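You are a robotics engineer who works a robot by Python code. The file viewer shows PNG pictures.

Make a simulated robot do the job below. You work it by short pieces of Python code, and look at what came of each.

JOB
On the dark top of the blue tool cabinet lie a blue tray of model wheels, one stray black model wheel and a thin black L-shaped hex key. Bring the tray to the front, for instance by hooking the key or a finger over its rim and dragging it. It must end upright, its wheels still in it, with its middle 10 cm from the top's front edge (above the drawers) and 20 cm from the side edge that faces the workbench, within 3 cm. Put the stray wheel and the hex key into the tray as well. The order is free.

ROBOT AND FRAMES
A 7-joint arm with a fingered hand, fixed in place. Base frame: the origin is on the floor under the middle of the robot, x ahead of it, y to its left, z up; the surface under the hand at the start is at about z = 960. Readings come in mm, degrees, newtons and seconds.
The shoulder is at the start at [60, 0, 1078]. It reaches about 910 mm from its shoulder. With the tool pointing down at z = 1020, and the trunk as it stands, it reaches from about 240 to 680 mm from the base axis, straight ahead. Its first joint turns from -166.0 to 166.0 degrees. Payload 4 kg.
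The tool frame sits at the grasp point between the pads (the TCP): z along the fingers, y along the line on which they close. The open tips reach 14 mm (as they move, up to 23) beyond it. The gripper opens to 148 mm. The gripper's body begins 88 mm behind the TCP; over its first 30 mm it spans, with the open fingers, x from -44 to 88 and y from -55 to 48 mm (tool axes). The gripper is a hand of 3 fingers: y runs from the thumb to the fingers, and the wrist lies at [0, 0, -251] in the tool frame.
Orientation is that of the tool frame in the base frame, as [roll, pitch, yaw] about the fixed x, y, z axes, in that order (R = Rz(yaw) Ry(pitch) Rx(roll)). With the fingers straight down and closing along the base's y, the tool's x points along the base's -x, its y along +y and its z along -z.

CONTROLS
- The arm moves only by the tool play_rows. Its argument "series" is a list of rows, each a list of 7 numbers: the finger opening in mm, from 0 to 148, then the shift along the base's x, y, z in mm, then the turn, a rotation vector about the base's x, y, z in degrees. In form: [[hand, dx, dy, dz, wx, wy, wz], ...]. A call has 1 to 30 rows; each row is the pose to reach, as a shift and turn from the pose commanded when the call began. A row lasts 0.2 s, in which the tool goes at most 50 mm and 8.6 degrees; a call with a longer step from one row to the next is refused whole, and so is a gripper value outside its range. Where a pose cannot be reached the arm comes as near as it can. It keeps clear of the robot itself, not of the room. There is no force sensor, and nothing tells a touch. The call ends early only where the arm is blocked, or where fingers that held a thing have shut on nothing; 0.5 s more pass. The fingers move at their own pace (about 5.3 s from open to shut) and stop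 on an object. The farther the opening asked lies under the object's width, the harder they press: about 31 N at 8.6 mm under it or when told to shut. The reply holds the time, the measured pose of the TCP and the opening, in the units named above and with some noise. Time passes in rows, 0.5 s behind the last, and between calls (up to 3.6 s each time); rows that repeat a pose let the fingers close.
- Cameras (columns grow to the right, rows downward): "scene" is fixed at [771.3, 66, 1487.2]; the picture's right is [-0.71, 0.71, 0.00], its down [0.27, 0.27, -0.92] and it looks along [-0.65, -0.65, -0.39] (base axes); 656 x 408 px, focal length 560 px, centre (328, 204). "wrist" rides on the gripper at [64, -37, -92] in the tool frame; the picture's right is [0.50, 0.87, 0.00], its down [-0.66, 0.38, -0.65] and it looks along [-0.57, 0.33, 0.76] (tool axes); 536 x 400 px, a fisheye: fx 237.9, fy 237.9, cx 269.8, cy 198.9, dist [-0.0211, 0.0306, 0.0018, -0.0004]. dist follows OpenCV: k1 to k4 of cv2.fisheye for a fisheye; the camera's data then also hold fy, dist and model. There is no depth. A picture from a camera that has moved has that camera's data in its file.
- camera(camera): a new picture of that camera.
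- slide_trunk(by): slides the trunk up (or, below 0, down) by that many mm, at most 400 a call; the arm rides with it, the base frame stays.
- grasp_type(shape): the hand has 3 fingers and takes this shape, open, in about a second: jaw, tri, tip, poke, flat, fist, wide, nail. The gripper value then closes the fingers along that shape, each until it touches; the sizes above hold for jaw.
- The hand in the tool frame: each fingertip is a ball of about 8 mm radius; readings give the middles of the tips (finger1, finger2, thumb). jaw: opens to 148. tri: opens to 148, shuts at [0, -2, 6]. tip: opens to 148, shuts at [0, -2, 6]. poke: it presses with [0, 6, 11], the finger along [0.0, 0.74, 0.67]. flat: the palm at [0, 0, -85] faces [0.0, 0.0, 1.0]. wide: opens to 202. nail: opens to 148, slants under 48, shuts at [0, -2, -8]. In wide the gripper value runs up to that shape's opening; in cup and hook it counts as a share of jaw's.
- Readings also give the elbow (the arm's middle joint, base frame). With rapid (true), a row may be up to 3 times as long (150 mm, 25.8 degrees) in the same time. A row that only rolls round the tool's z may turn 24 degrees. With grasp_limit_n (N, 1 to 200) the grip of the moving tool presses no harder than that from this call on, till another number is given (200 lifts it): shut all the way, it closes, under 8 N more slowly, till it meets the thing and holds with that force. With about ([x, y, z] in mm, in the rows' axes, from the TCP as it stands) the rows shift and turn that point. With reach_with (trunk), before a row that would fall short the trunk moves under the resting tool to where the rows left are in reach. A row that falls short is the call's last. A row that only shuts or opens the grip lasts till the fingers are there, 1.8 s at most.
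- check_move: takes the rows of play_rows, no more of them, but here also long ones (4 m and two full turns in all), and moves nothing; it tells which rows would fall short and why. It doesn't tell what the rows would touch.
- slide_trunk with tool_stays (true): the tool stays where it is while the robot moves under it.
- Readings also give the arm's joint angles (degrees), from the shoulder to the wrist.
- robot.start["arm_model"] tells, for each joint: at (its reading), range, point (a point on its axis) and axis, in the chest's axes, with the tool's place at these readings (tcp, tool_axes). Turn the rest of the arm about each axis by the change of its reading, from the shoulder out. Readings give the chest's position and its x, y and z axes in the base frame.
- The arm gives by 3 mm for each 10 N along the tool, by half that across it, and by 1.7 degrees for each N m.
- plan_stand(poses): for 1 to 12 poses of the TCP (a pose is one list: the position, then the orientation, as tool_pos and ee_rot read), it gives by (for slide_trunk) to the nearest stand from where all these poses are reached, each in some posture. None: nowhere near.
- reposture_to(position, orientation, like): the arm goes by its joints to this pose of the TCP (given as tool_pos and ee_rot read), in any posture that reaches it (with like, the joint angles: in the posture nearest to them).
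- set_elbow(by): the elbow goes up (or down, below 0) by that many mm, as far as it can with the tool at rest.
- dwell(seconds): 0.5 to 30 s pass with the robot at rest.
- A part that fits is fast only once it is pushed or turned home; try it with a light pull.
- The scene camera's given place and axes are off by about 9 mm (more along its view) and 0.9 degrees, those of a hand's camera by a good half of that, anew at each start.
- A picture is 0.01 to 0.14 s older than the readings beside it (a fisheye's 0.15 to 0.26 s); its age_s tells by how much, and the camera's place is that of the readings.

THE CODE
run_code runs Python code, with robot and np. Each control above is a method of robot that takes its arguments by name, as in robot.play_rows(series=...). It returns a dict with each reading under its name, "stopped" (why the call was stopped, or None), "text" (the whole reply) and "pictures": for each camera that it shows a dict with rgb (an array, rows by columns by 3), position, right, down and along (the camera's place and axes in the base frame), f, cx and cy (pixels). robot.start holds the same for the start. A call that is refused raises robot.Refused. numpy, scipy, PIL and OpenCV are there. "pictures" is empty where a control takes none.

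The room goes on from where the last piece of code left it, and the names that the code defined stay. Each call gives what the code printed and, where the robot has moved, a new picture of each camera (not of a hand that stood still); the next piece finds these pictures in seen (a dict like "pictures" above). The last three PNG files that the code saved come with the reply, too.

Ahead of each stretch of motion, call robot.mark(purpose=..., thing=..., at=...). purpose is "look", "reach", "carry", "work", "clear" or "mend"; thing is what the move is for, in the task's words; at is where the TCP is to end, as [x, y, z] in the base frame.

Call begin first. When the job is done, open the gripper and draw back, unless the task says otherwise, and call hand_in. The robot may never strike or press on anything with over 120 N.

Request:
begin()

```text
The code runs in /workdir/runs/start0.
time_s: 0.0
tool_pos: [-56.4, -391.9, 1242.9]
ee_rot: [-180.0, -0.1, -179.9]
finger_gap: 148.0
shape: jaw
fingertips: [[70.5, 40.2, 6.0], [-71.2, 41.2, 6.1], [-0.8, -81.7, 5.6]]
joint angles: [66.5, 14.9, -53.3, 69.8, 12.1, 100.9, 153.4]
elbow: [76.7, -114.1, 1399.7]
trunk travel left (down, up): [-513.0, 77.0]
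chest position: [-0.1, -0.7, 1079.1]
chest axes: [[1.0, 0.0004, 0.0001], [-0.0004, 1.0, 0.0], [-0.0001, 0.0, 1.0]]
at 0 s; pictures: scene, wrist
```

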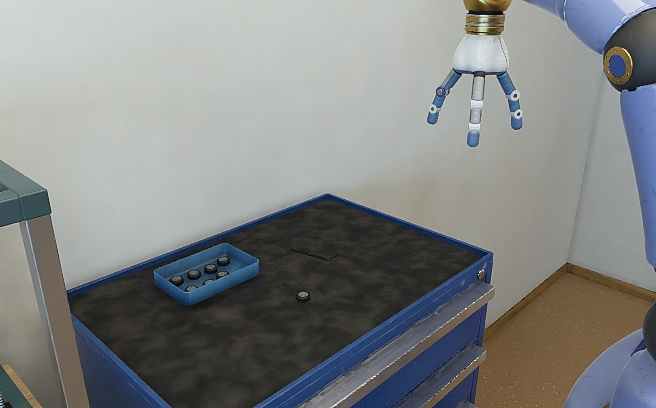

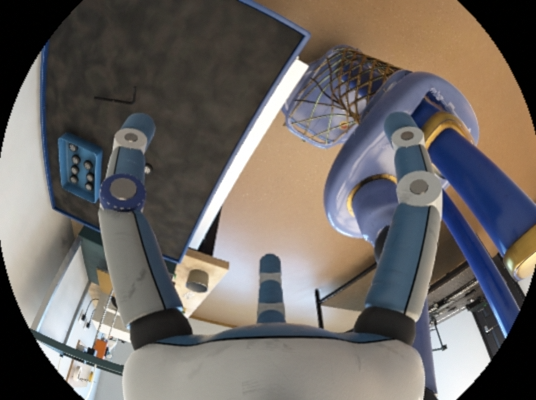

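```python
import cv2, json
from PIL import Image
s=robot.start
print({k:v for k,v in s.items() if k not in ('pictures',)})
for n,p in s['pictures'].items():
    print(n,{k:v for k,v in p.items() if k!='rgb'})
def save(p,name,box=None,k=3):
    im=p['rgb'] if isinstance(p,dict) else p
    im=np.asarray(im).astype(np.uint8)
    if box: im=im[box[1]:box[3],box[0]:box[2]]
    Image.fromarray(cv2.resize(im,None,fx=k,fy=k,interpolation=cv2.INTER_CUBIC)).save(name)
save(s['pictures']['scene'],'a.png',None,2)
save(s['pictures']['wrist'],'b.png',None,3)
save(s['pictures']['scene'],'c.png',(140,220,360,320),6)
```

```text
{'stopped': None, 'text': 'time_s: 0.0\ntool_pos: [-56.4, -391.9, 1242.9]\nee_rot: [-180.0, -0.1, -179.9]\nfinger_gap: 148.0\nshape: jaw\nfingertips: [[70.5, 40.2, 6.0], [-71.2, 41.2, 6.1], [-0.8, -81.7, 5.6]]\njoint angles: [66.5, 14.9, -53.3, 69.8, 12.1, 100.9, 153.4]\nelbow: [76.7, -114.1, 1399.7]\ntrunk travel left (down, up): [-513.0, 77.0]\nchest position: [-0.1, -0.7, 1079.1]\nchest axes: [[1.0, 0.0004, 0.0001], [-0.0004, 1.0, 0.0], [-0.0001, 0.0, 1.0]]', 'time_s': 0.0, 'tool_pos': [-56.4, -391.9, 1242.9], 'ee_rot': [-180.0, -0.1, -179.9], 'finger_gap': 148.0, 'shape': 'jaw', 'fingertips': [[70.5, 40.2, 6.0], [-71.2, 41.2, 6.1], [-0.8, -81.7, 5.6]], 'joint angles': [66.5, 14.9, -53.3, 69.8, 12.1, 100.9, 153.4], 'elbow': [76.7, -114.1, 1399.7], 'trunk travel left (down, up)': [-513.0, 77.0], 'chest position': [-0.1, -0.7, 1079.1], 'chest axes': [[1.0, 0.0004, 0.0001], [-0.0004, 1.0, 0.0], [-0.0001, 0.0, 1.0]], 'arm_model': {'at': [66.5, 14.9, -53.33, 69.78, 12.09, 100.9, 153.37], 'range': [[-164.0, 164.0], [-84.0, 118.0], [-147.0, 147.0], [2.0, 147.0], [-164.0, 164.0], [-115.0, 115.0], [-172.0, 172.0]], 'point': [[60.1, 0.0, -161.7], [60.1, 0.0, 0.2], [70.4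, -23.8, 97.8], [76.1, -110.3, 319.9], [40.6, -198.6, 374.6], [-55.9, -391.7, 416.4], [-56.0, -391.7, 346.4]], 'axis': [[-0.0001, 0.0, -1.0], [0.9171, 0.3987, -0.0001], [0.1025, -0.2357, 0.9664], [0.8567, -0.4727, -0.2062], [-0.4389, -0.8782, 0.1899], [0.8945, -0.4471, -0.0006], [-0.0009, -0.0006, -1.0]], 'slides': [False, False, False, False, False, False, False], 'tcp': [-56.1, -391.8, 165.7], 'tool_axes': [[-1.0, -0.0012, 0.0009], [-0.0012, 1.0, -0.0006], [-0.0009, -0.0006, -1.0]]}}
scene {'position': array([ 771.3,   66. , 1487.2]), 'right': array([-0.7065,  0.7077,  0.    ]), 'down': array([ 0.2741,  0.2737, -0.9219]), 'along': array([-0.6524, -0.6514, -0.3873]), 'f': 560.5, 'cx': 328.0, 'cy': 204.0, 'age_s': 0.117}
wrist {'position': array([-120.6, -428.4, 1335.6]), 'right': array([-5.011e-01,  8.654e-01,  1.000e-04]), 'down': array([0.6548, 0.379 , 0.6539]), 'along': array([ 0.5658,  0.3277, -0.7566]), 'f': 237.9, 'cx': 269.8, 'cy': 198.9, 'fy': 237.9, 'dist': array([-0.0211,  0.0306,  0.0018, -0.0004]), 'model': 'fisheye', 'age_s': 0.245}
at 0 s; pictures: a.png, b.png, c.png
```

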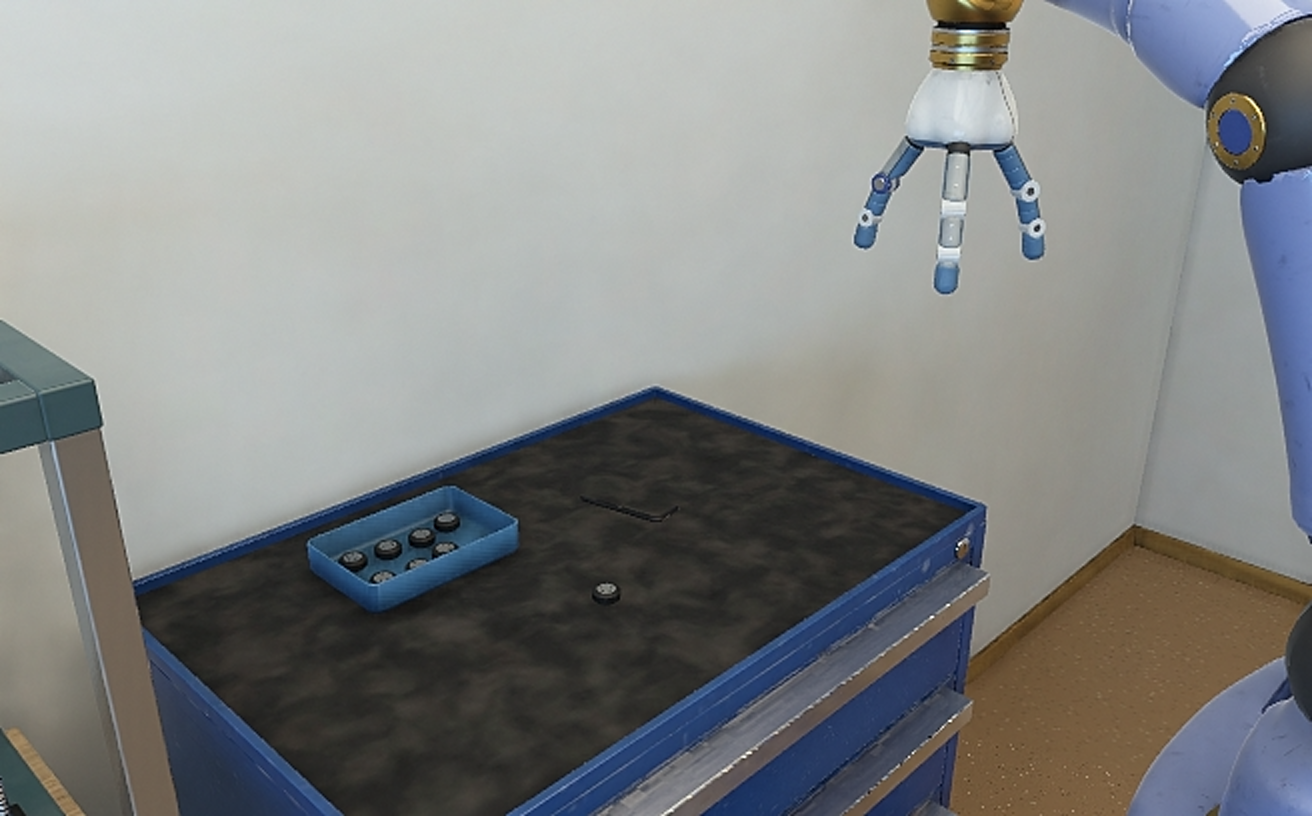

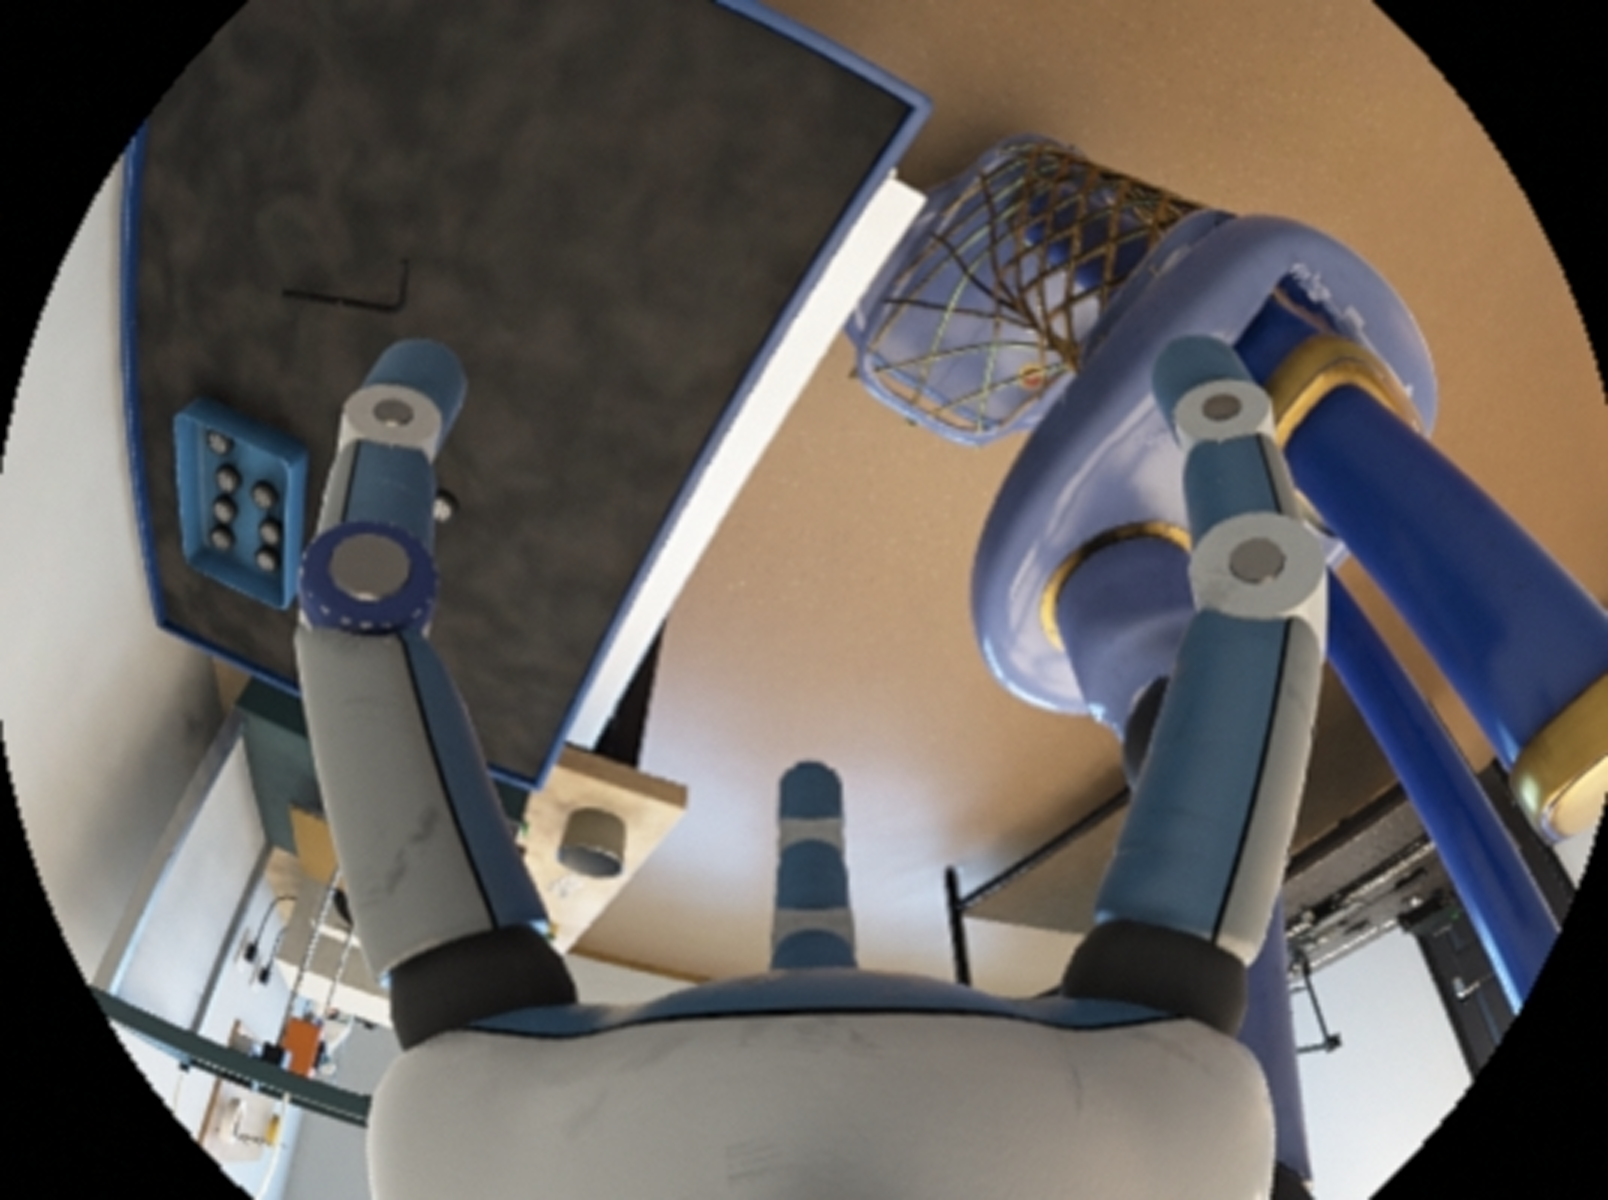

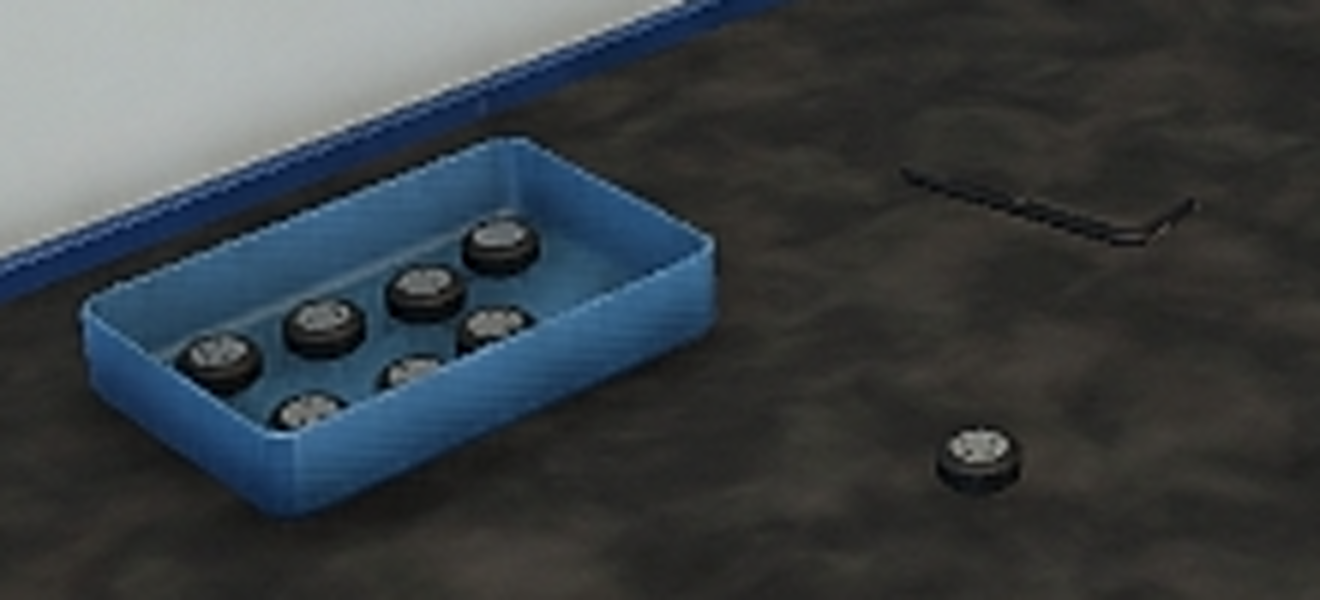

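```python
from scipy.spatial.transform import Rotation as Rot
def ray(p,u,v):
    if p.get('model')=='fisheye':
        K=np.array([[p['f'],0,p['cx']],[0,p['fy'],p['cy']],[0,0,1.]])
        x=(u-p['cx'])/p['f']; y=(v-p['cy'])/p['fy']
        td=np.hypot(x,y); k=p['dist']; t=td
        for _ in range(30):
            f=t*(1+k[0]*t**2+k[1]*t**4+k[2]*t**6+k[3]*t**8)-td
            df=1+3*k[0]*t**2+5*k[1]*t**4+7*k[2]*t**6+9*k[3]*t**8
            t-=f/df
        c=np.array([np.sin(t)*x/td,np.sin(t)*y/td,np.cos(t)]) if td>1e-9 else np.array([0,0,1.])
    else:
        c=np.array([(u-p['cx'])/p['f'],(v-p['cy'])/p['f'],1.])
    d=c[0]*np.array(p['right'])+c[1]*np.array(p['down'])+c[2]*np.array(p['along'])
    return np.array(p['position'],float),d/np.linalg.norm(d)
def onz(p,u,v,z):
    o,d=ray(p,u,v); return o+d*(z-o[2])/d[2]
def proj(p,X):
    X=np.asarray(X,float)-np.array(p['position'])
    c=np.stack([X@np.array(p['right']),X@np.array(p['down']),X@np.array(p['along'])],-1)
    if p.get('model')=='fisheye':
        r=np.hypot(c[...,0],c[...,1]); t=np.arctan2(r,c[...,2]); k=p['dist']
        td=t*(1+k[0]*t**2+k[1]*t**4+k[2]*t**6+k[3]*t**8)
        return np.stack([p['cx']+p['f']*td*c[...,0]/r,p['cy']+p['fy']*td*c[...,1]/r],-1)
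    return np.stack([p['cx']+p['f']*c[...,0]/c[...,2],p['cy']+p['f']*c[...,1]/c[...,2]],-1)
def tri(obs):
    A=np.zeros((3,3));b=np.zeros(3);R=[]
    for p,u,v in obs:
        o,d=ray(p,u,v);M=np.eye(3)-np.outer(d,d);A+=M;b+=M@o;R.append((o,M))
    X=np.linalg.solve(A,b)
    return X.round(1),[round(float(np.linalg.norm(M@(X-o))),1) for o,M in R]
def ortho(p,z,x0,x1,y0,y1,k=1.5,grid=50):
    xs=np.arange(x0,x1,1/k); ys=np.arange(y1,y0,-1/k)
    G=np.stack(list(np.meshgrid(xs,ys))+[np.full((len(ys),len(xs)),z)],-1)
    uv=proj(p,G).astype(np.float32)
    im=cv2.remap(np.asarray(p['rgb']).astype(np.uint8),uv[...,0],uv[...,1],cv2.INTER_CUBIC)
    im=(255*(im/255.)**0.7).astype(np.uint8)
    if grid:
        for x in np.arange(np.ceil(x0/grid)*grid,x1,grid):
            for y in np.arange(np.ceil(y0/grid)*grid,y1,grid):
                cv2.drawMarker(im,(int(round((x-x0)*k)),int(round((y1-y)*k))),(255,255,0),cv2.MARKER_CROSS,5,1)
            cv2.putText(im,str(int(x)),(int((x-x0)*k)-10,12),0,0.4,(255,80,80),1)
        for y in np.arange(np.ceil(y0/grid)*grid,y1,grid):
            cv2.putText(im,str(int(y)),(0,int((y1-y)*k)+4),0,0.4,(255,80,80),1)
    return im
S0=s['pictures']['scene'];W0=s['pictures']['wrist']
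def c3(u,v,k=3,b=(0,0)): return ((u+.5)/k-.5+b[0],(v+.5)/k-.5+b[1])
B=(140,220)
print('front right corner outer',tri([(S0,*c3(986,505,2)),(W0,*c3(933,103))]))
print('key end long',tri([(S0,*c3(903,175,6,B)),(W0,*c3(284,293))]))
print('key bend',tri([(S0,*c3(1138,240,6,B)),(W0,*c3(400,307))]))
print('key end short',tri([(S0,*c3(1196,203,6,B)),(W0,*c3(407,260))]))
print('wheel',tri([(S0,*c3(979,445,6,B)),(W0,*c3(441,510))]))
print('tray back right',tri([(S0,*c3(510,138,6,B)),(W0,*c3(177,413))]))
print('tray front right',tri([(S0,*c3(714,240,6,B)),(W0,*c3(304,455))]))
print('tray front left',tri([(S0,*c3(285,437,6,B)),(W0,*c3(288,607))]))
print('tray back left',tri([(S0,*c3(83,308,6,B)),(W0,*c3(187,563))]))
Image.fromarray(ortho(S0,960,-300,550,-900,-250)).save('a.png')
Image.fromarray(ortho(W0,960,-300,550,-900,-250)).save('b.png')
```

```text
front right corner outer (array([-141.5, -383.8,  981.3]), [7.6, 7.6])
key end long (array([ 113.8, -686.4,  962.6]), [11.3, 11.3])
key bend (array([  90.2, -598.3,  964.2]), [11.0, 11.0])
key end short (array([  59.6, -601.6,  965. ]), [11.1, 11.1])
wheel (array([ 217.9, -534.2,  971.7]), [11.5, 11.5])
tray back right (array([ 222.3, -756.1,  989.3]), [11.0, 11.0])
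tray front right (array([ 217.1, -647.6,  986.5]), [18.6, 18.6])
tray front left (array([ 371.9, -648.5,  989.1]), [12.0, 12.0])
tray back left (array([ 375.7, -755.3,  989.7]), [9.5, 9.5])
at 0 s; pictures: a.png, b.png
```

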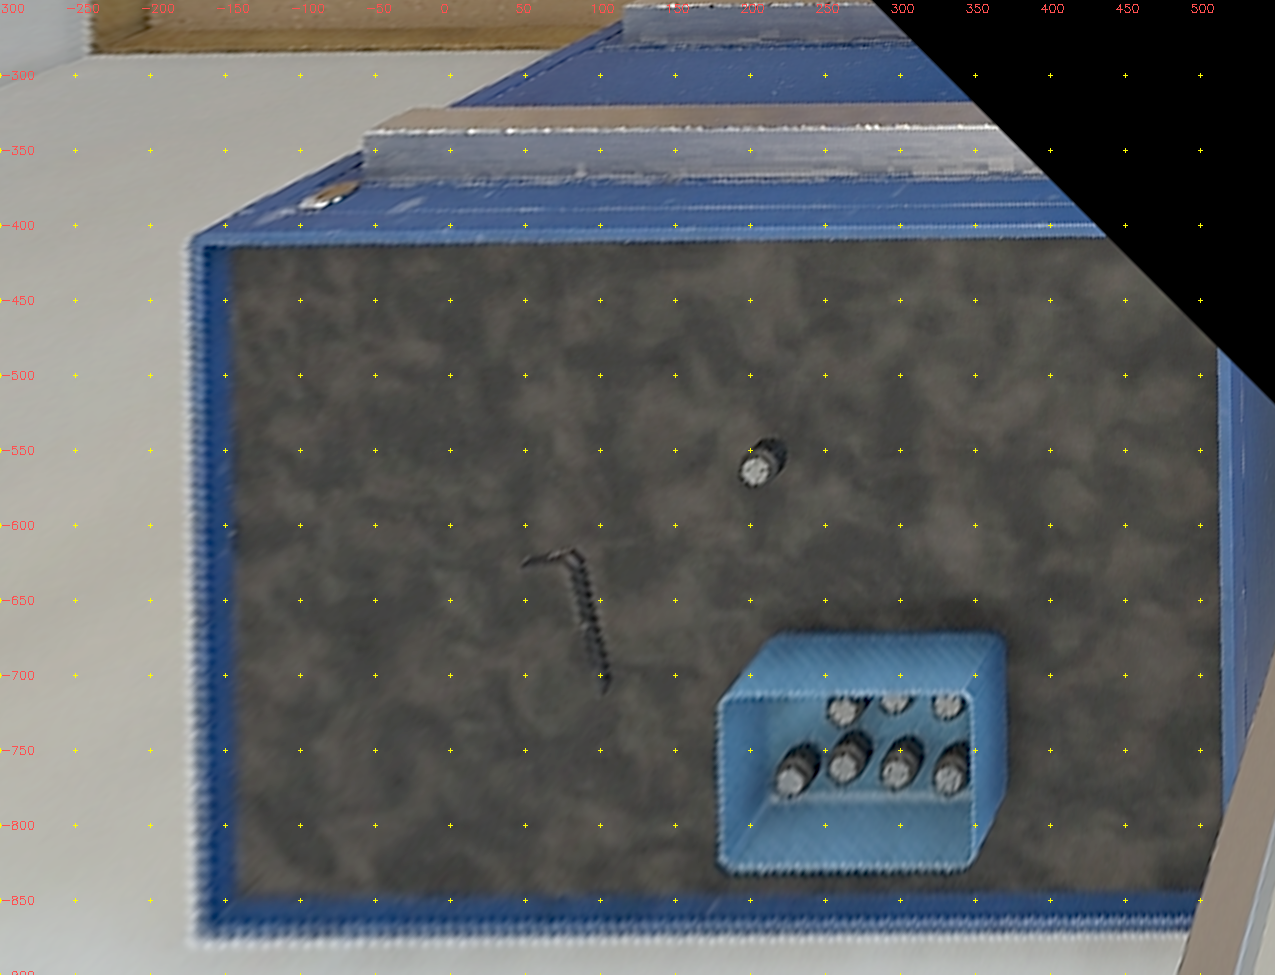

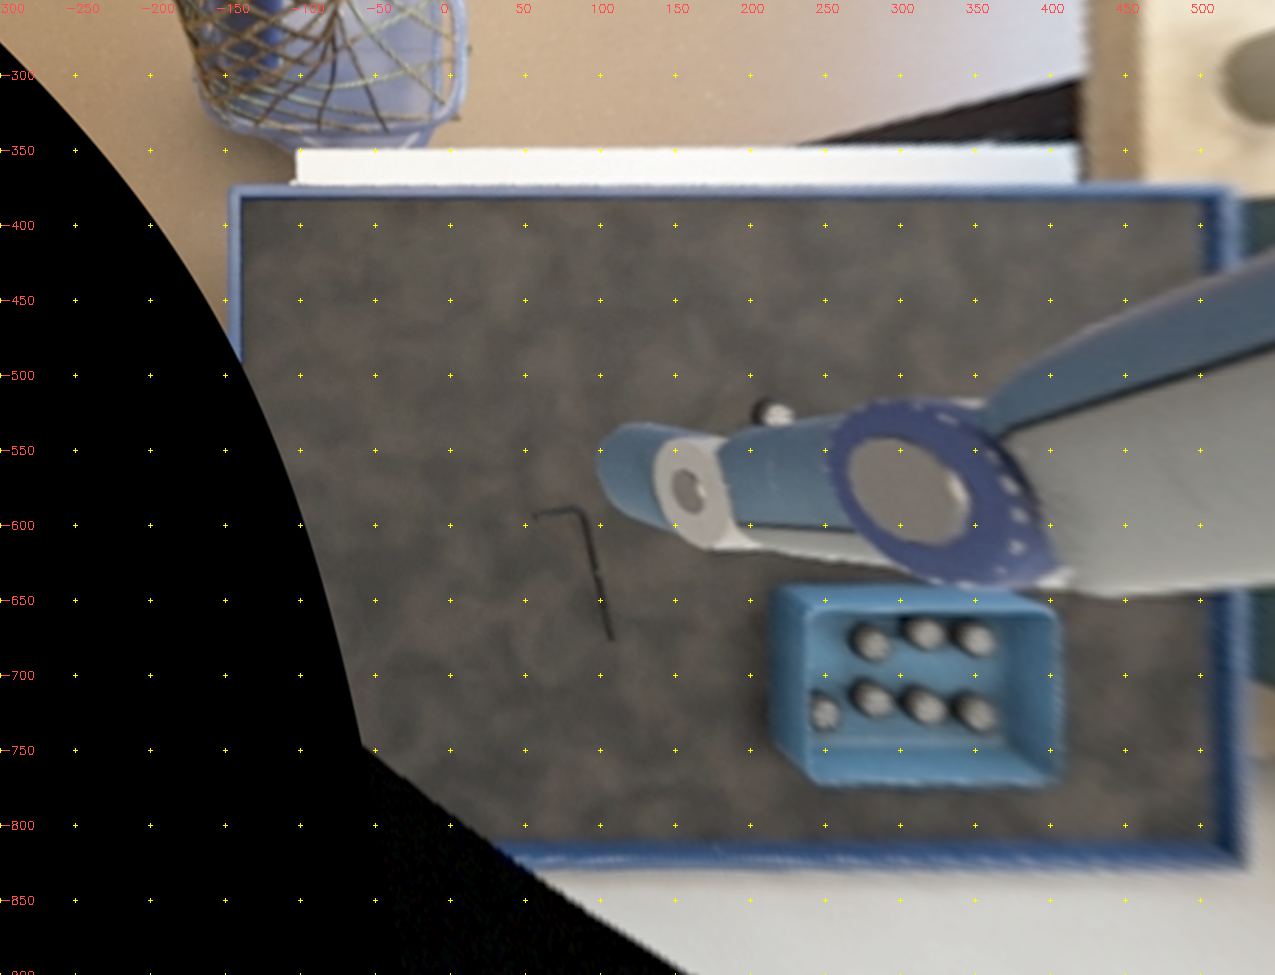

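```python
def avgpic(cam,n=6):
    ps=[robot.camera(camera=cam) for _ in range(n)]
    p=dict(ps[-1]['pictures'][cam])
    p['rgb']=np.mean([np.asarray(q['pictures'][cam]['rgb'],float) for q in ps],0)
    for k in ('position','right','down','along'):
        p[k]=np.mean([q['pictures'][cam][k] for q in ps],0)
    return p,ps[-1]
S0a,r=avgpic('scene');W0a,r=avgpic('wrist')
print(r['text'])
print({k:v for k,v in W0a.items() if k!='rgb'})
def Rof(e): return Rot.from_euler('xyz',e,degrees=True).as_matrix()
def tipsw(r): return np.array(r['tool_pos'])+np.array(r['fingertips'])@Rof(r['ee_rot']).T
T=tipsw(s);print(T)
def overlay(p,pts,name,box,k,rad=None):
    im=np.asarray(p['rgb']).astype(np.uint8)[box[1]:box[3],box[0]:box[2]]
    im=cv2.resize(im,None,fx=k,fy=k,interpolation=cv2.INTER_CUBIC)
    for X in pts:
        u,v=proj(p,X); c=(int(round((u-box[0]+.5)*k-.5)),int(round((v-box[1]+.5)*k-.5)))
        cv2.drawMarker(im,c,(255,0,0),cv2.MARKER_CROSS,9,1)
        if rad: cv2.circle(im,c,int(k*p['f']*rad/np.linalg.norm(np.array(X)-p['position'])),(255,0,0),1)
    Image.fromarray(im).save(name)
overlay(S0a,T,'a.png',(410,0,550,160),7,8)
overlay(W0a,T,'b.png',(80,80,460,340),4,8)
print(proj(S0a,T),proj(W0a,T))
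```

```text
taken
{'position': array([-120.6, -428.4, 1335.6]), 'right': array([-5.011e-01,  8.654e-01,  1.000e-04]), 'down': array([0.6548, 0.379 , 0.6539]), 'along': array([ 0.5658,  0.3277, -0.7566]), 'f': 237.9, 'cx': 269.8, 'cy': 198.9, 'fy': 237.9, 'dist': array([-0.0211,  0.0306,  0.0018, -0.0004]), 'model': 'fisheye', 'age_s': 0.245}
[[-126.9804194  -351.82312497 1237.02305479]
 [  14.7172291  -350.57581414 1236.67574191]
 [ -55.46718293 -473.59849636 1237.29861227]]
[[526.90743113 127.74565009]
 [483.87397694 145.1930754 ]
 [442.7697062  122.32480265]] [[412.83264136 117.32148007]
 [269.18937598 268.54724414]
 [123.23837061 119.73895072]]
at 0 s; pictures: a.png, b.png
```

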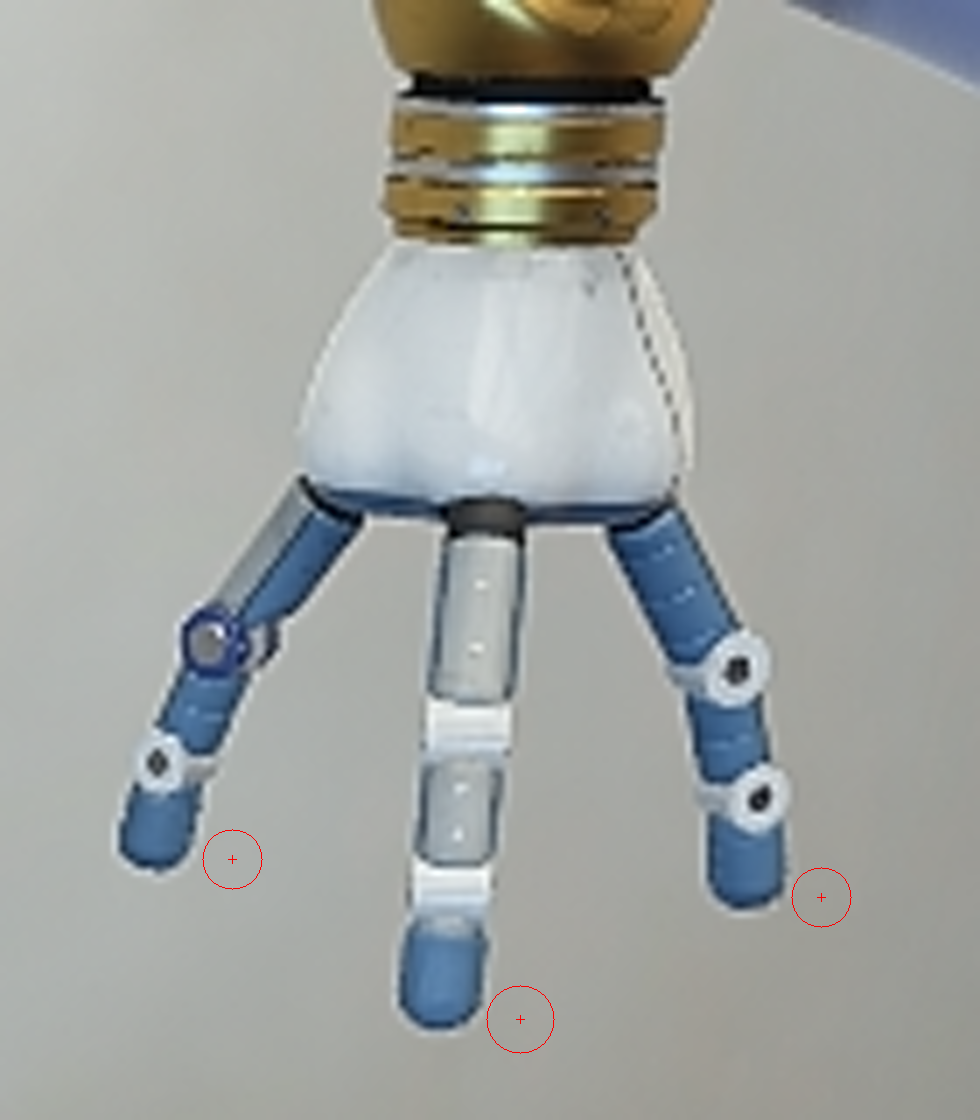

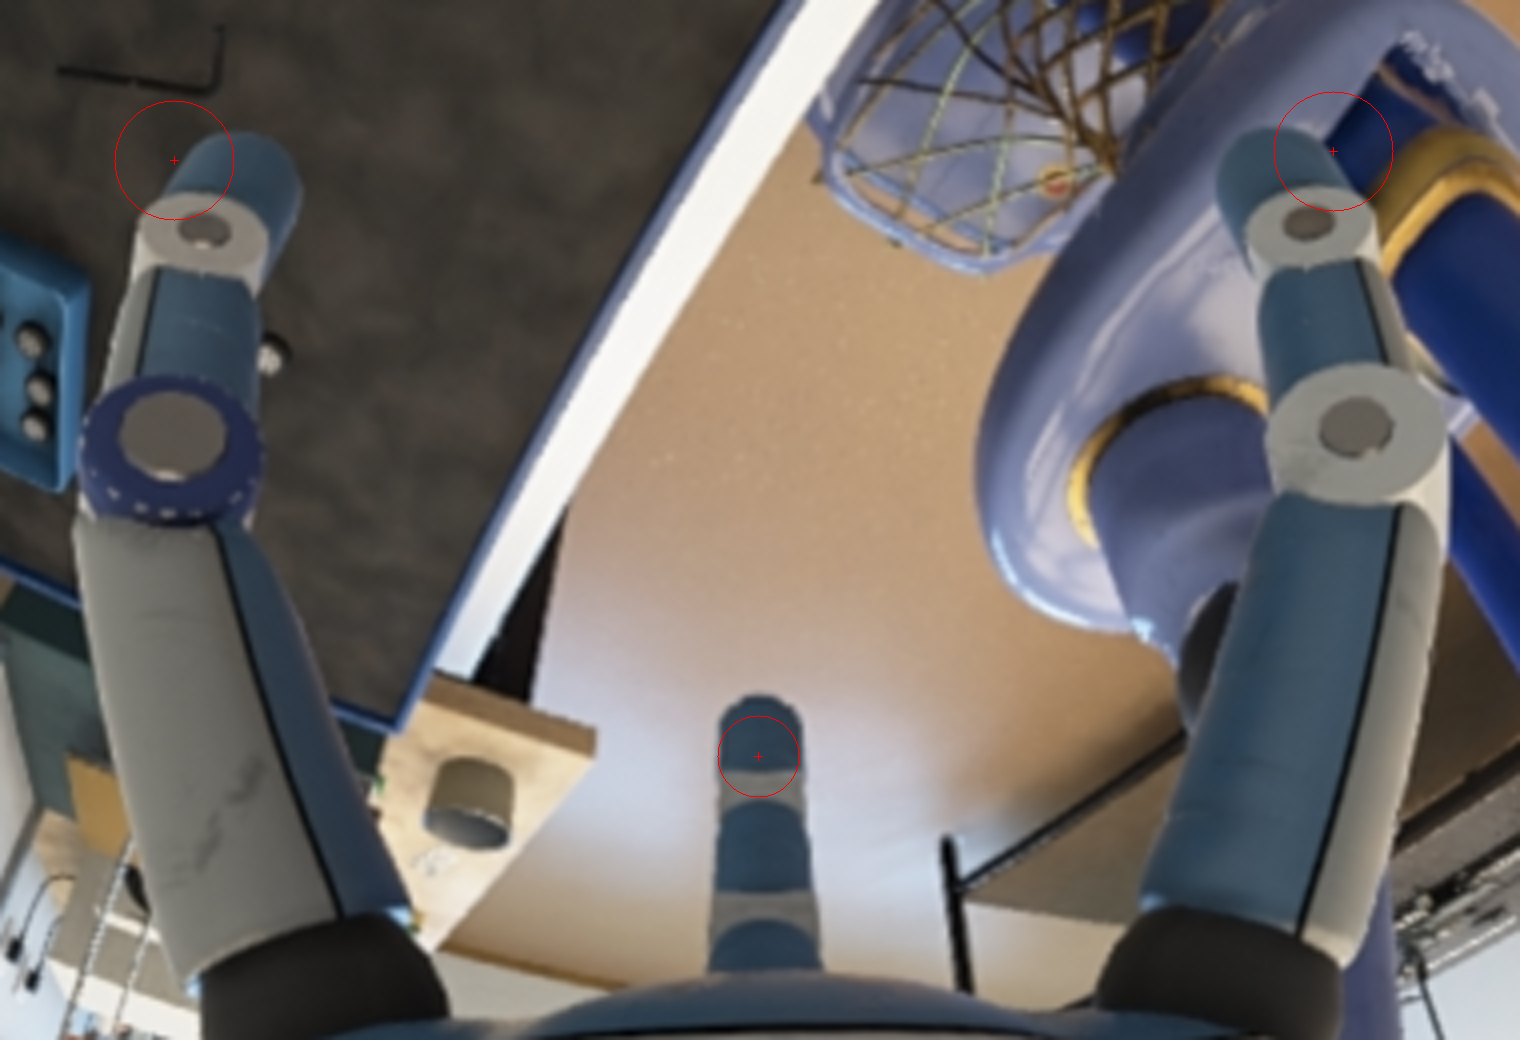

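```python
def zoom(p,name,box,k,g=0.7,step=10):
    im=np.asarray(p['rgb'],float)[box[1]:box[3],box[0]:box[2]]
    im=(255*(im/255)**g).astype(np.uint8)
    im=cv2.resize(im,None,fx=k,fy=k,interpolation=cv2.INTER_CUBIC)
    Image.fromarray(im).save(name)
zoom(W0a,'a.png',(35,70,165,230),8)
zoom(S0a,'b.png',(145,230,345,320),8)
zoom(S0a,'c.png',(300,180,510,290),7)
```

```text
at 0 s; pictures: a.png, b.png, c.png
```

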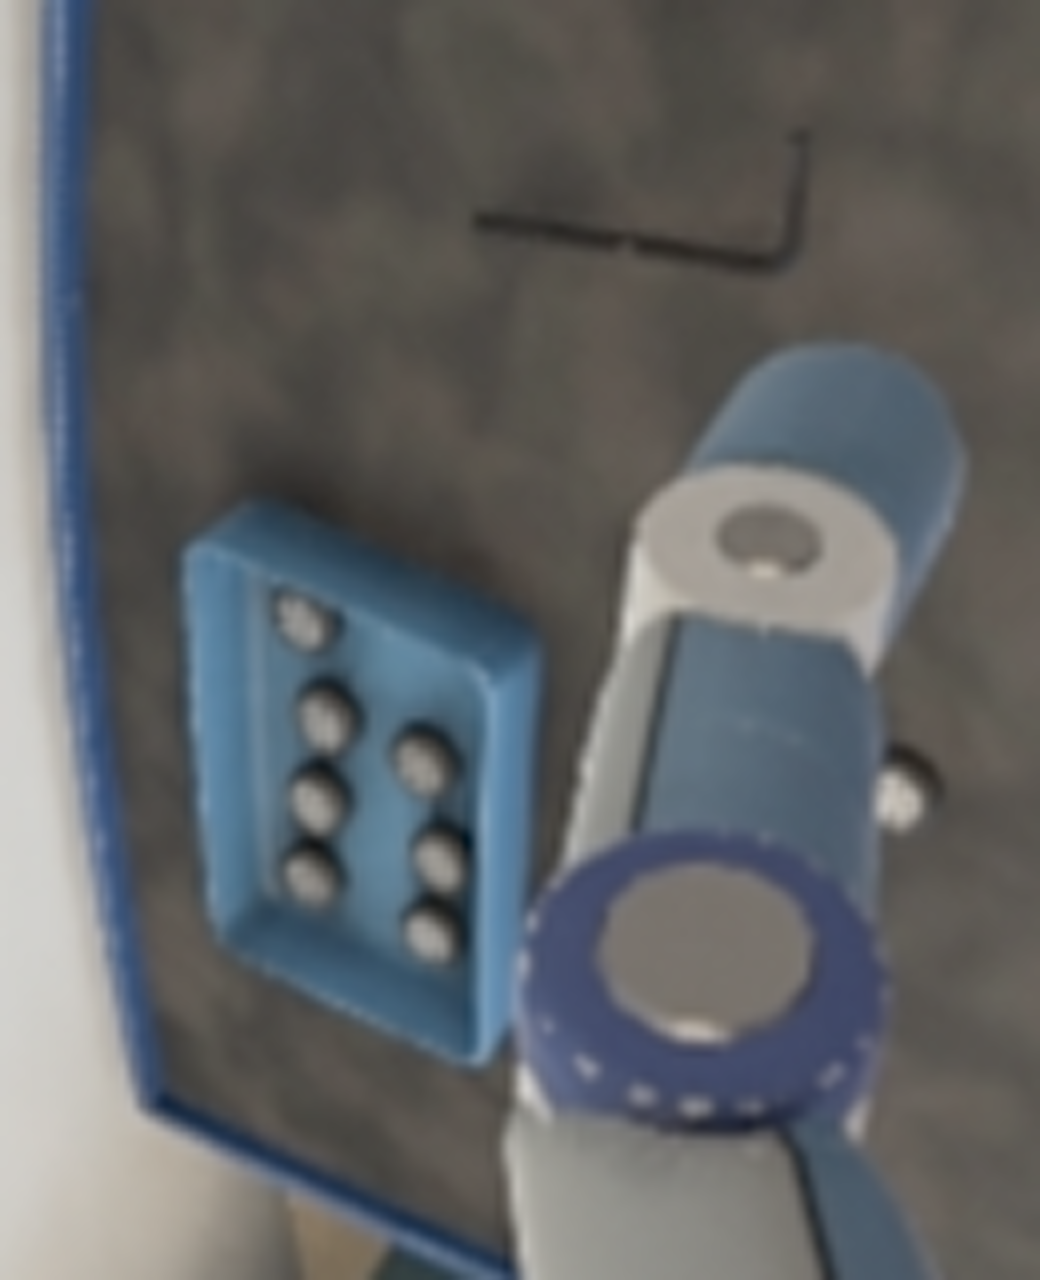

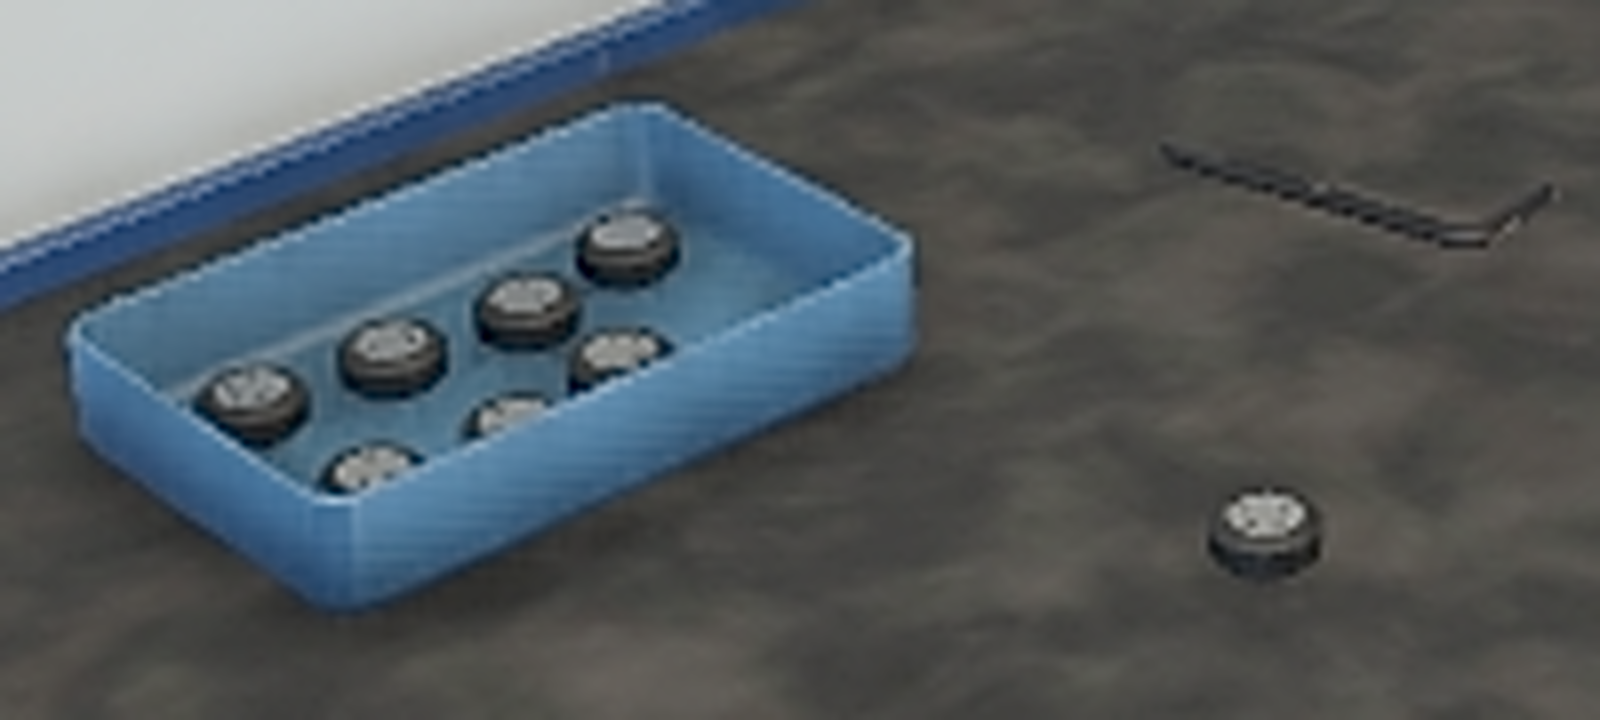

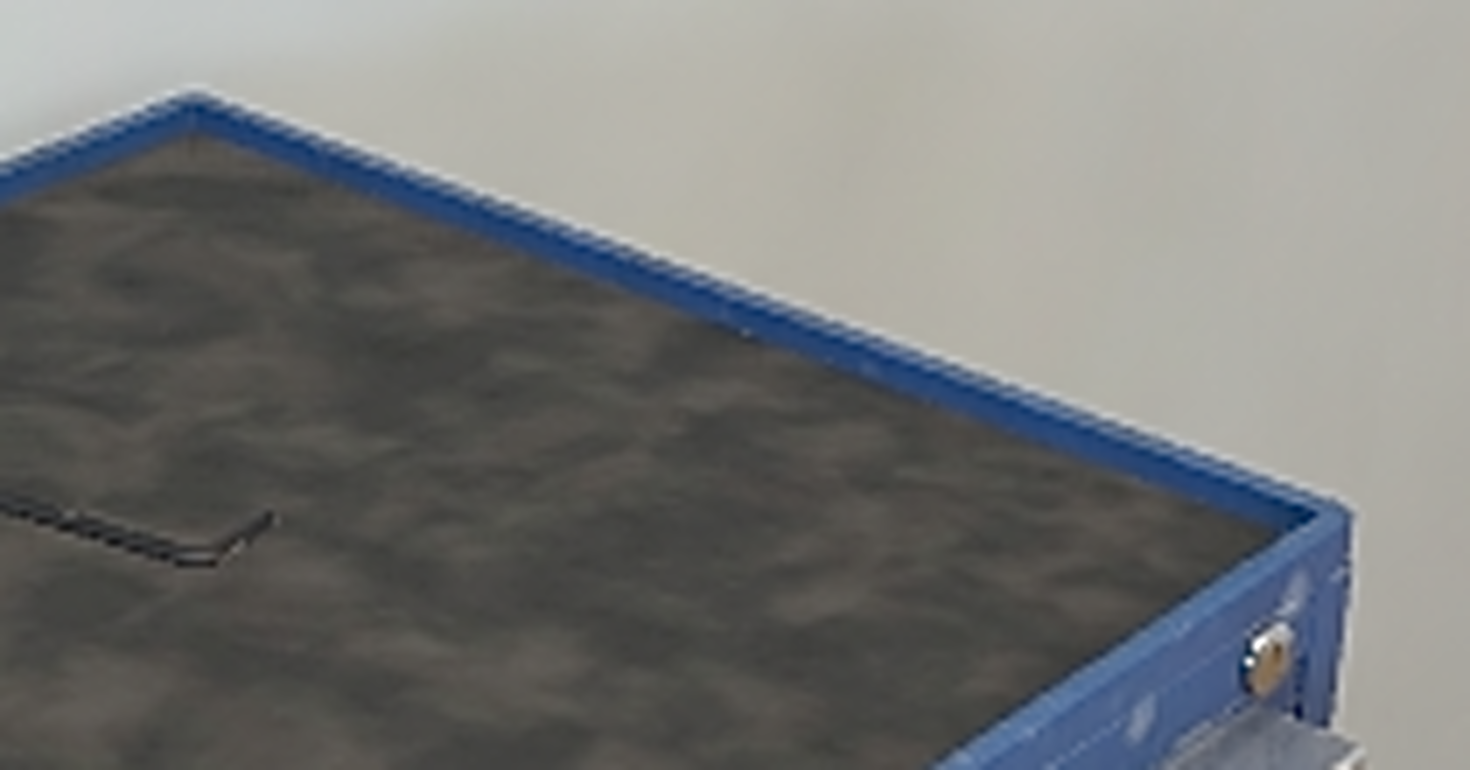

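```python
from scipy.optimize import least_squares
def corr(p,c):
    q=dict(p); A=np.stack([p['right'],p['down'],p['along']],1)
    U,_,Vt=np.linalg.svd(A);A=U@Vt
    q['position']=np.array(p['position'])+A@c[:3]
    A2=A@Rot.from_rotvec(np.radians(c[3:6])).as_matrix()
    q['right'],q['down'],q['along']=A2.T
    return q
a=lambda u,v:c3(u,v,8,(35,70)); b=lambda u,v:c3(u,v,8,(145,230)); c=lambda u,v:c3(u,v,7,(300,180))
OBS={ # name: list of (pic,uv,sigma)
 'keyL':[(W0a,a(475,220),.7),(S0a,b(1162,152),.7)],
 'keyB':[(W0a,a(785,262),1),(S0a,b(1474,238),1)],
 'keyS':[(W0a,a(803,132),.7),(S0a,b(1555,189),.7)],
 'wheel':[(W0a,a(897,803),.6),(S0a,b(1266,513),.4)],
 'w1':[(W0a,a(301,623),.5),(S0a,b(627,231),.4)],
 'w2':[(W0a,a(324,720),.4),(S0a,b(526,295),.4)],
 'w3':[(W0a,a(316,802),.4),(S0a,b(391,341),.4)],
 'w4':[(W0a,a(311,878),.4),(S0a,b(251,386),.4)],
 'w5':[(W0a,a(421,765),.4),(S0a,b(620,351),.5)],
 'w7':[(W0a,a(429,936),.4),(S0a,b(372,470),.5)],
 'tBR':[(W0a,a(193,549),1),(S0a,b(642,102),1)],
 'tFR':[(W0a,a(492,682),1),(S0a,b(911,243),1)],
 'tFL':[(W0a,a(478,1062),1),(S0a,b(335,501),1)],
 'tBL':[(W0a,a(218,940),1),(S0a,b(70,333),1)],
 'cFR':[(W0a,c3(933,102),.7),(S0a,c(1353,508),.7)],
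 'cFRi':[(W0a,c3(916,106),.7),(S0a,c(1320,510),.7)],
}
KN=[(S0a,c3(746,871,7,(410,0)),T[0],.7),(S0a,c3(441,988,7,(410,0)),T[1],.7),(S0a,c3(155,835,7,(410,0)),T[2],.7),
    (W0a,c3(1275,186,4,(80,80)),T[0],3),(W0a,c3(760,736,4,(80,80)),T[1],3),(W0a,c3(243,190,4,(80,80)),T[2],3)]
SAME=[['keyL','keyB','keyS'],['w1','w2','w3','w4','w5','w7'],['tBR','tFR','tFL','tBL']]
def BA(OBS,KN,SAME,extra=None,verbose=True):
    names=list(OBS); X0=np.array([tri([(p,*uv) for p,uv,_ in OBS[n]])[0] for n in names])
    def f(x):
        cs,cw=x[:6],x[6:12];X=dict(zip(names,x[12:].reshape(-1,3)));cache={}
        def C(p):
            if id(p) not in cache: cache[id(p)]=corr(p,cw if p.get('model')=='fisheye' else cs)
            return cache[id(p)]
        r=[cs/np.array([6,6,10,.6,.6,.6]),cw/np.array([3.5,3.5,6,.35,.35,.35])]
        for n in names:
            for p,uv,sg in OBS[n]: r.append((proj(C(p),X[n])-uv)/sg)
        for p,uv,P,sg in KN: r.append((proj(C(p),P)-uv)/sg)
        for g in SAME:
            z=np.array([X[n][2] for n in g]); r.append((z-z.mean())/0.4)
        if extra: r.append(extra(C,X))
        return np.concatenate(r)
    o=least_squares(f,np.r_[np.zeros(12),X0.ravel()])
    sd=np.sqrt(np.diag(np.linalg.inv(o.jac.T@o.jac)))
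    X=dict(zip(names,o.x[12:].reshape(-1,3)))
    if verbose:
        print('cost',2*o.cost,len(o.fun)-len(o.x));print('scene',o.x[:6].round(2),sd[:6].round(2));print('wrist',o.x[6:12].round(2),sd[6:12].round(2))
        for i,n in enumerate(names): print(n,X[n].round(1),sd[12+3*i:15+3*i].round(1))
        for p,uv,P,sg in KN: print('kn',(proj(corr(p,o.x[6:12] if p.get('model')=='fisheye' else o.x[:6]),P)-uv).round(1))
    return o.x[:6],o.x[6:12],X
cs,cw,X=BA(OBS,KN,SAME)
cs2,cw2,X2=BA(OBS,KN[:3],SAME)
```

```text
cost 18.6713963619526 41
scene [ 7.7   3.98  0.79 -0.07  0.57  0.35] [4.27 4.19 7.35 0.26 0.26 0.26]
wrist [ -0.1   -0.4  -14.29  -0.16  -0.03   0.15] [1.25 1.2  1.68 0.3  0.28 0.26]
keyL [ 102.8 -684.5  963.9] [2.6 3.4 3.1]
keyB [  81.4 -596.3  964. ] [2.6 2.9 3.1]
keyS [  49.5 -599.9  964. ] [2.3 2.6 3.1]
wheel [ 210.7 -531.3  972.4] [2.7 2.4 2.9]
w1 [ 235.3 -725.6  976.2] [3.1 3.7 3.3]
w2 [ 268.7 -718.   976. ] [3.3 3.7 3.3]
w3 [ 302.5 -722.1  976. ] [3.5 3.8 3.4]
w4 [ 335.9 -726.2  976.2] [3.7 3.9 3.4]
w5 [ 268.7 -681.4  975.9] [3.2 3.4 3.3]
w7 [ 336.4 -677.8  976. ] [3.6 3.6 3.4]
tBR [ 210.9 -751.7  992.6] [3.4 4.2 3.3]
tFR [ 210.9 -647.8  992.6] [3.2 3.4 3.3]
tFL [ 362.3 -648.8  992.5] [4.  3.9 3.3]
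tBL [ 363.6 -752.8  992.5] [4.2 4.7 3.3]
cFR [-155.1 -378.1  969.8] [2.2 1.7 2.9]
cFRi [-148.5 -384.2  969.4] [2.1 1.7 2.9]
kn [-0.2 -0.3]
kn [0.2 0.4]
kn [ 0.6 -0.1]
kn [ 0.7 -1.1]
kn [ 0.  -0.2]
kn [-3.1  0.6]
cost 14.26890410165097 35
scene [ 7.79  3.3   2.69 -0.17  0.63  0.12] [4.4  4.2  7.44 0.27 0.27 0.3 ]
wrist [ 2.03  1.94 -8.61 -0.19 -0.16  0.12] [1.97 3.33 3.47 0.31 0.29 0.29]
keyL [ 105.  -678.9  965.2] [3.7 4.8 3.7]
keyB [  83.6 -591.4  965.3] [3.8 4.2 3.7]
keyS [  52.  -594.9  965.3] [3.6 4.  3.7]
wheel [ 212.  -527.2  973.7] [3.6 3.6 3.6]
w1 [ 236.7 -720.1  976.9] [3.8 5.1 4. ]
w2 [ 270.  -712.5  976.7] [3.9 5.1 4. ]
w3 [ 303.5 -716.6  976.7] [4.  5.2 4. ]
w4 [ 336.8 -720.7  976.9] [4.1 5.4 4. ]
w5 [ 269.9 -676.1  976.7] [3.8 4.8 4. ]
w7 [ 337.2 -672.7  976.8] [4.1 4.9 4. ]
tBR [ 212.5 -746.   993.2] [4.1 5.6 4. ]
tFR [ 212.4 -642.9  993.2] [3.9 4.7 3.9]
tFL [ 362.9 -643.9  993.2] [4.3 5.1 4. ]
tBL [ 364.4 -747.   993.1] [4.5 6.  4. ]
cFR [-150.4 -374.9  973. ] [4.3 2.6 3.6]
cFRi [-143.9 -380.8  972.7] [4.3 2.6 3.6]
kn [-0.2 -0.2]
kn [0.1 0.4]
kn [ 0.5 -0.4]
at 0 s; pictures: none, as the robot has not moved
```

```python
Sc=corr(S0a,cs);Wc=corr(W0a,cw)
Image.fromarray(ortho(Sc,970,-200,600,-900,-300)).save('a.png')
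Image.fromarray(ortho(Wc,970,-200,600,-900,-300)).save('b.png')
R0=Rof([180,0,180])
def Rt(yaw,lean=0,az=-90):
    # fingers lean toward base azimuth az
    d=np.array([np.cos(np.radians(az)),np.sin(np.radians(az)),0]); ax=np.cross([0,0,-1],d)
    return Rot.from_rotvec(np.radians(lean)*ax).as_matrix()@Rot.from_euler('z',yaw,degrees=True).as_matrix()@R0
def eul(R): return Rot.from_matrix(R).as_euler('xyz',degrees=True)
cmd={'p':np.array(s['tool_pos']),'R':Rof(s['ee_rot']),'g':148}
def row(g,p,R): return [float(g)]+list(map(float,np.array(p)-cmd['p']))+list(map(float,Rot.from_matrix(R@cmd['R'].T).as_rotvec(degrees=True)))
for nm,p,R in [('wheel',[211,-531,970],Rt(60)),('key',[88,-625,960],Rt(104)),('key2',[92,-640,960],Rt(104))]+[('slot%d'%l,[240,-692,990],Rt(60,l,-80)) for l in (12,16,20,24)]+[('rim%d'%l,[287,-650,990],Rt(60,l,-90)) for l in (10,14,18,22)]:
    print(nm,robot.plan_stand(poses=[list(map(float,p))+list(map(float,eul(R)))])['text'])
print(robot.check_move(series=[row(40,[211,-531,1060],Rt(60)),row(40,[211,-531,970],Rt(60)),row(40,[211,-531,1030],Rt(60)),row(40,[240,-692,1030],Rt(60,20,-80)),row(40,[240,-692,990],Rt(60,20,-80)),row(40,[287,-650,990],Rt(60,16,-90)),row(40,[315,-420,990],Rt(60,0,-90)),row(40,[88,-625,1030],Rt(104)),row(40,[88,-625,960],Rt(104))])['text'])
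```

```text
wheel by: 0.0
key by: None
key2 by: None
slot12 by: None
slot16 by: None
slot20 by: None
slot24 by: 0.0
rim10 by: None
rim14 by: None
rim18 by: None
rim22 by: 0.0
every row is in reach
fingertips at the last pose, as now bent (base frame): [[66.0, -704.0, 955.0], [31.0, -566.0, 955.0], [168.0, -605.0, 955.0]]
at 0 s; pictures: scene, wrist, a.png, b.png
```

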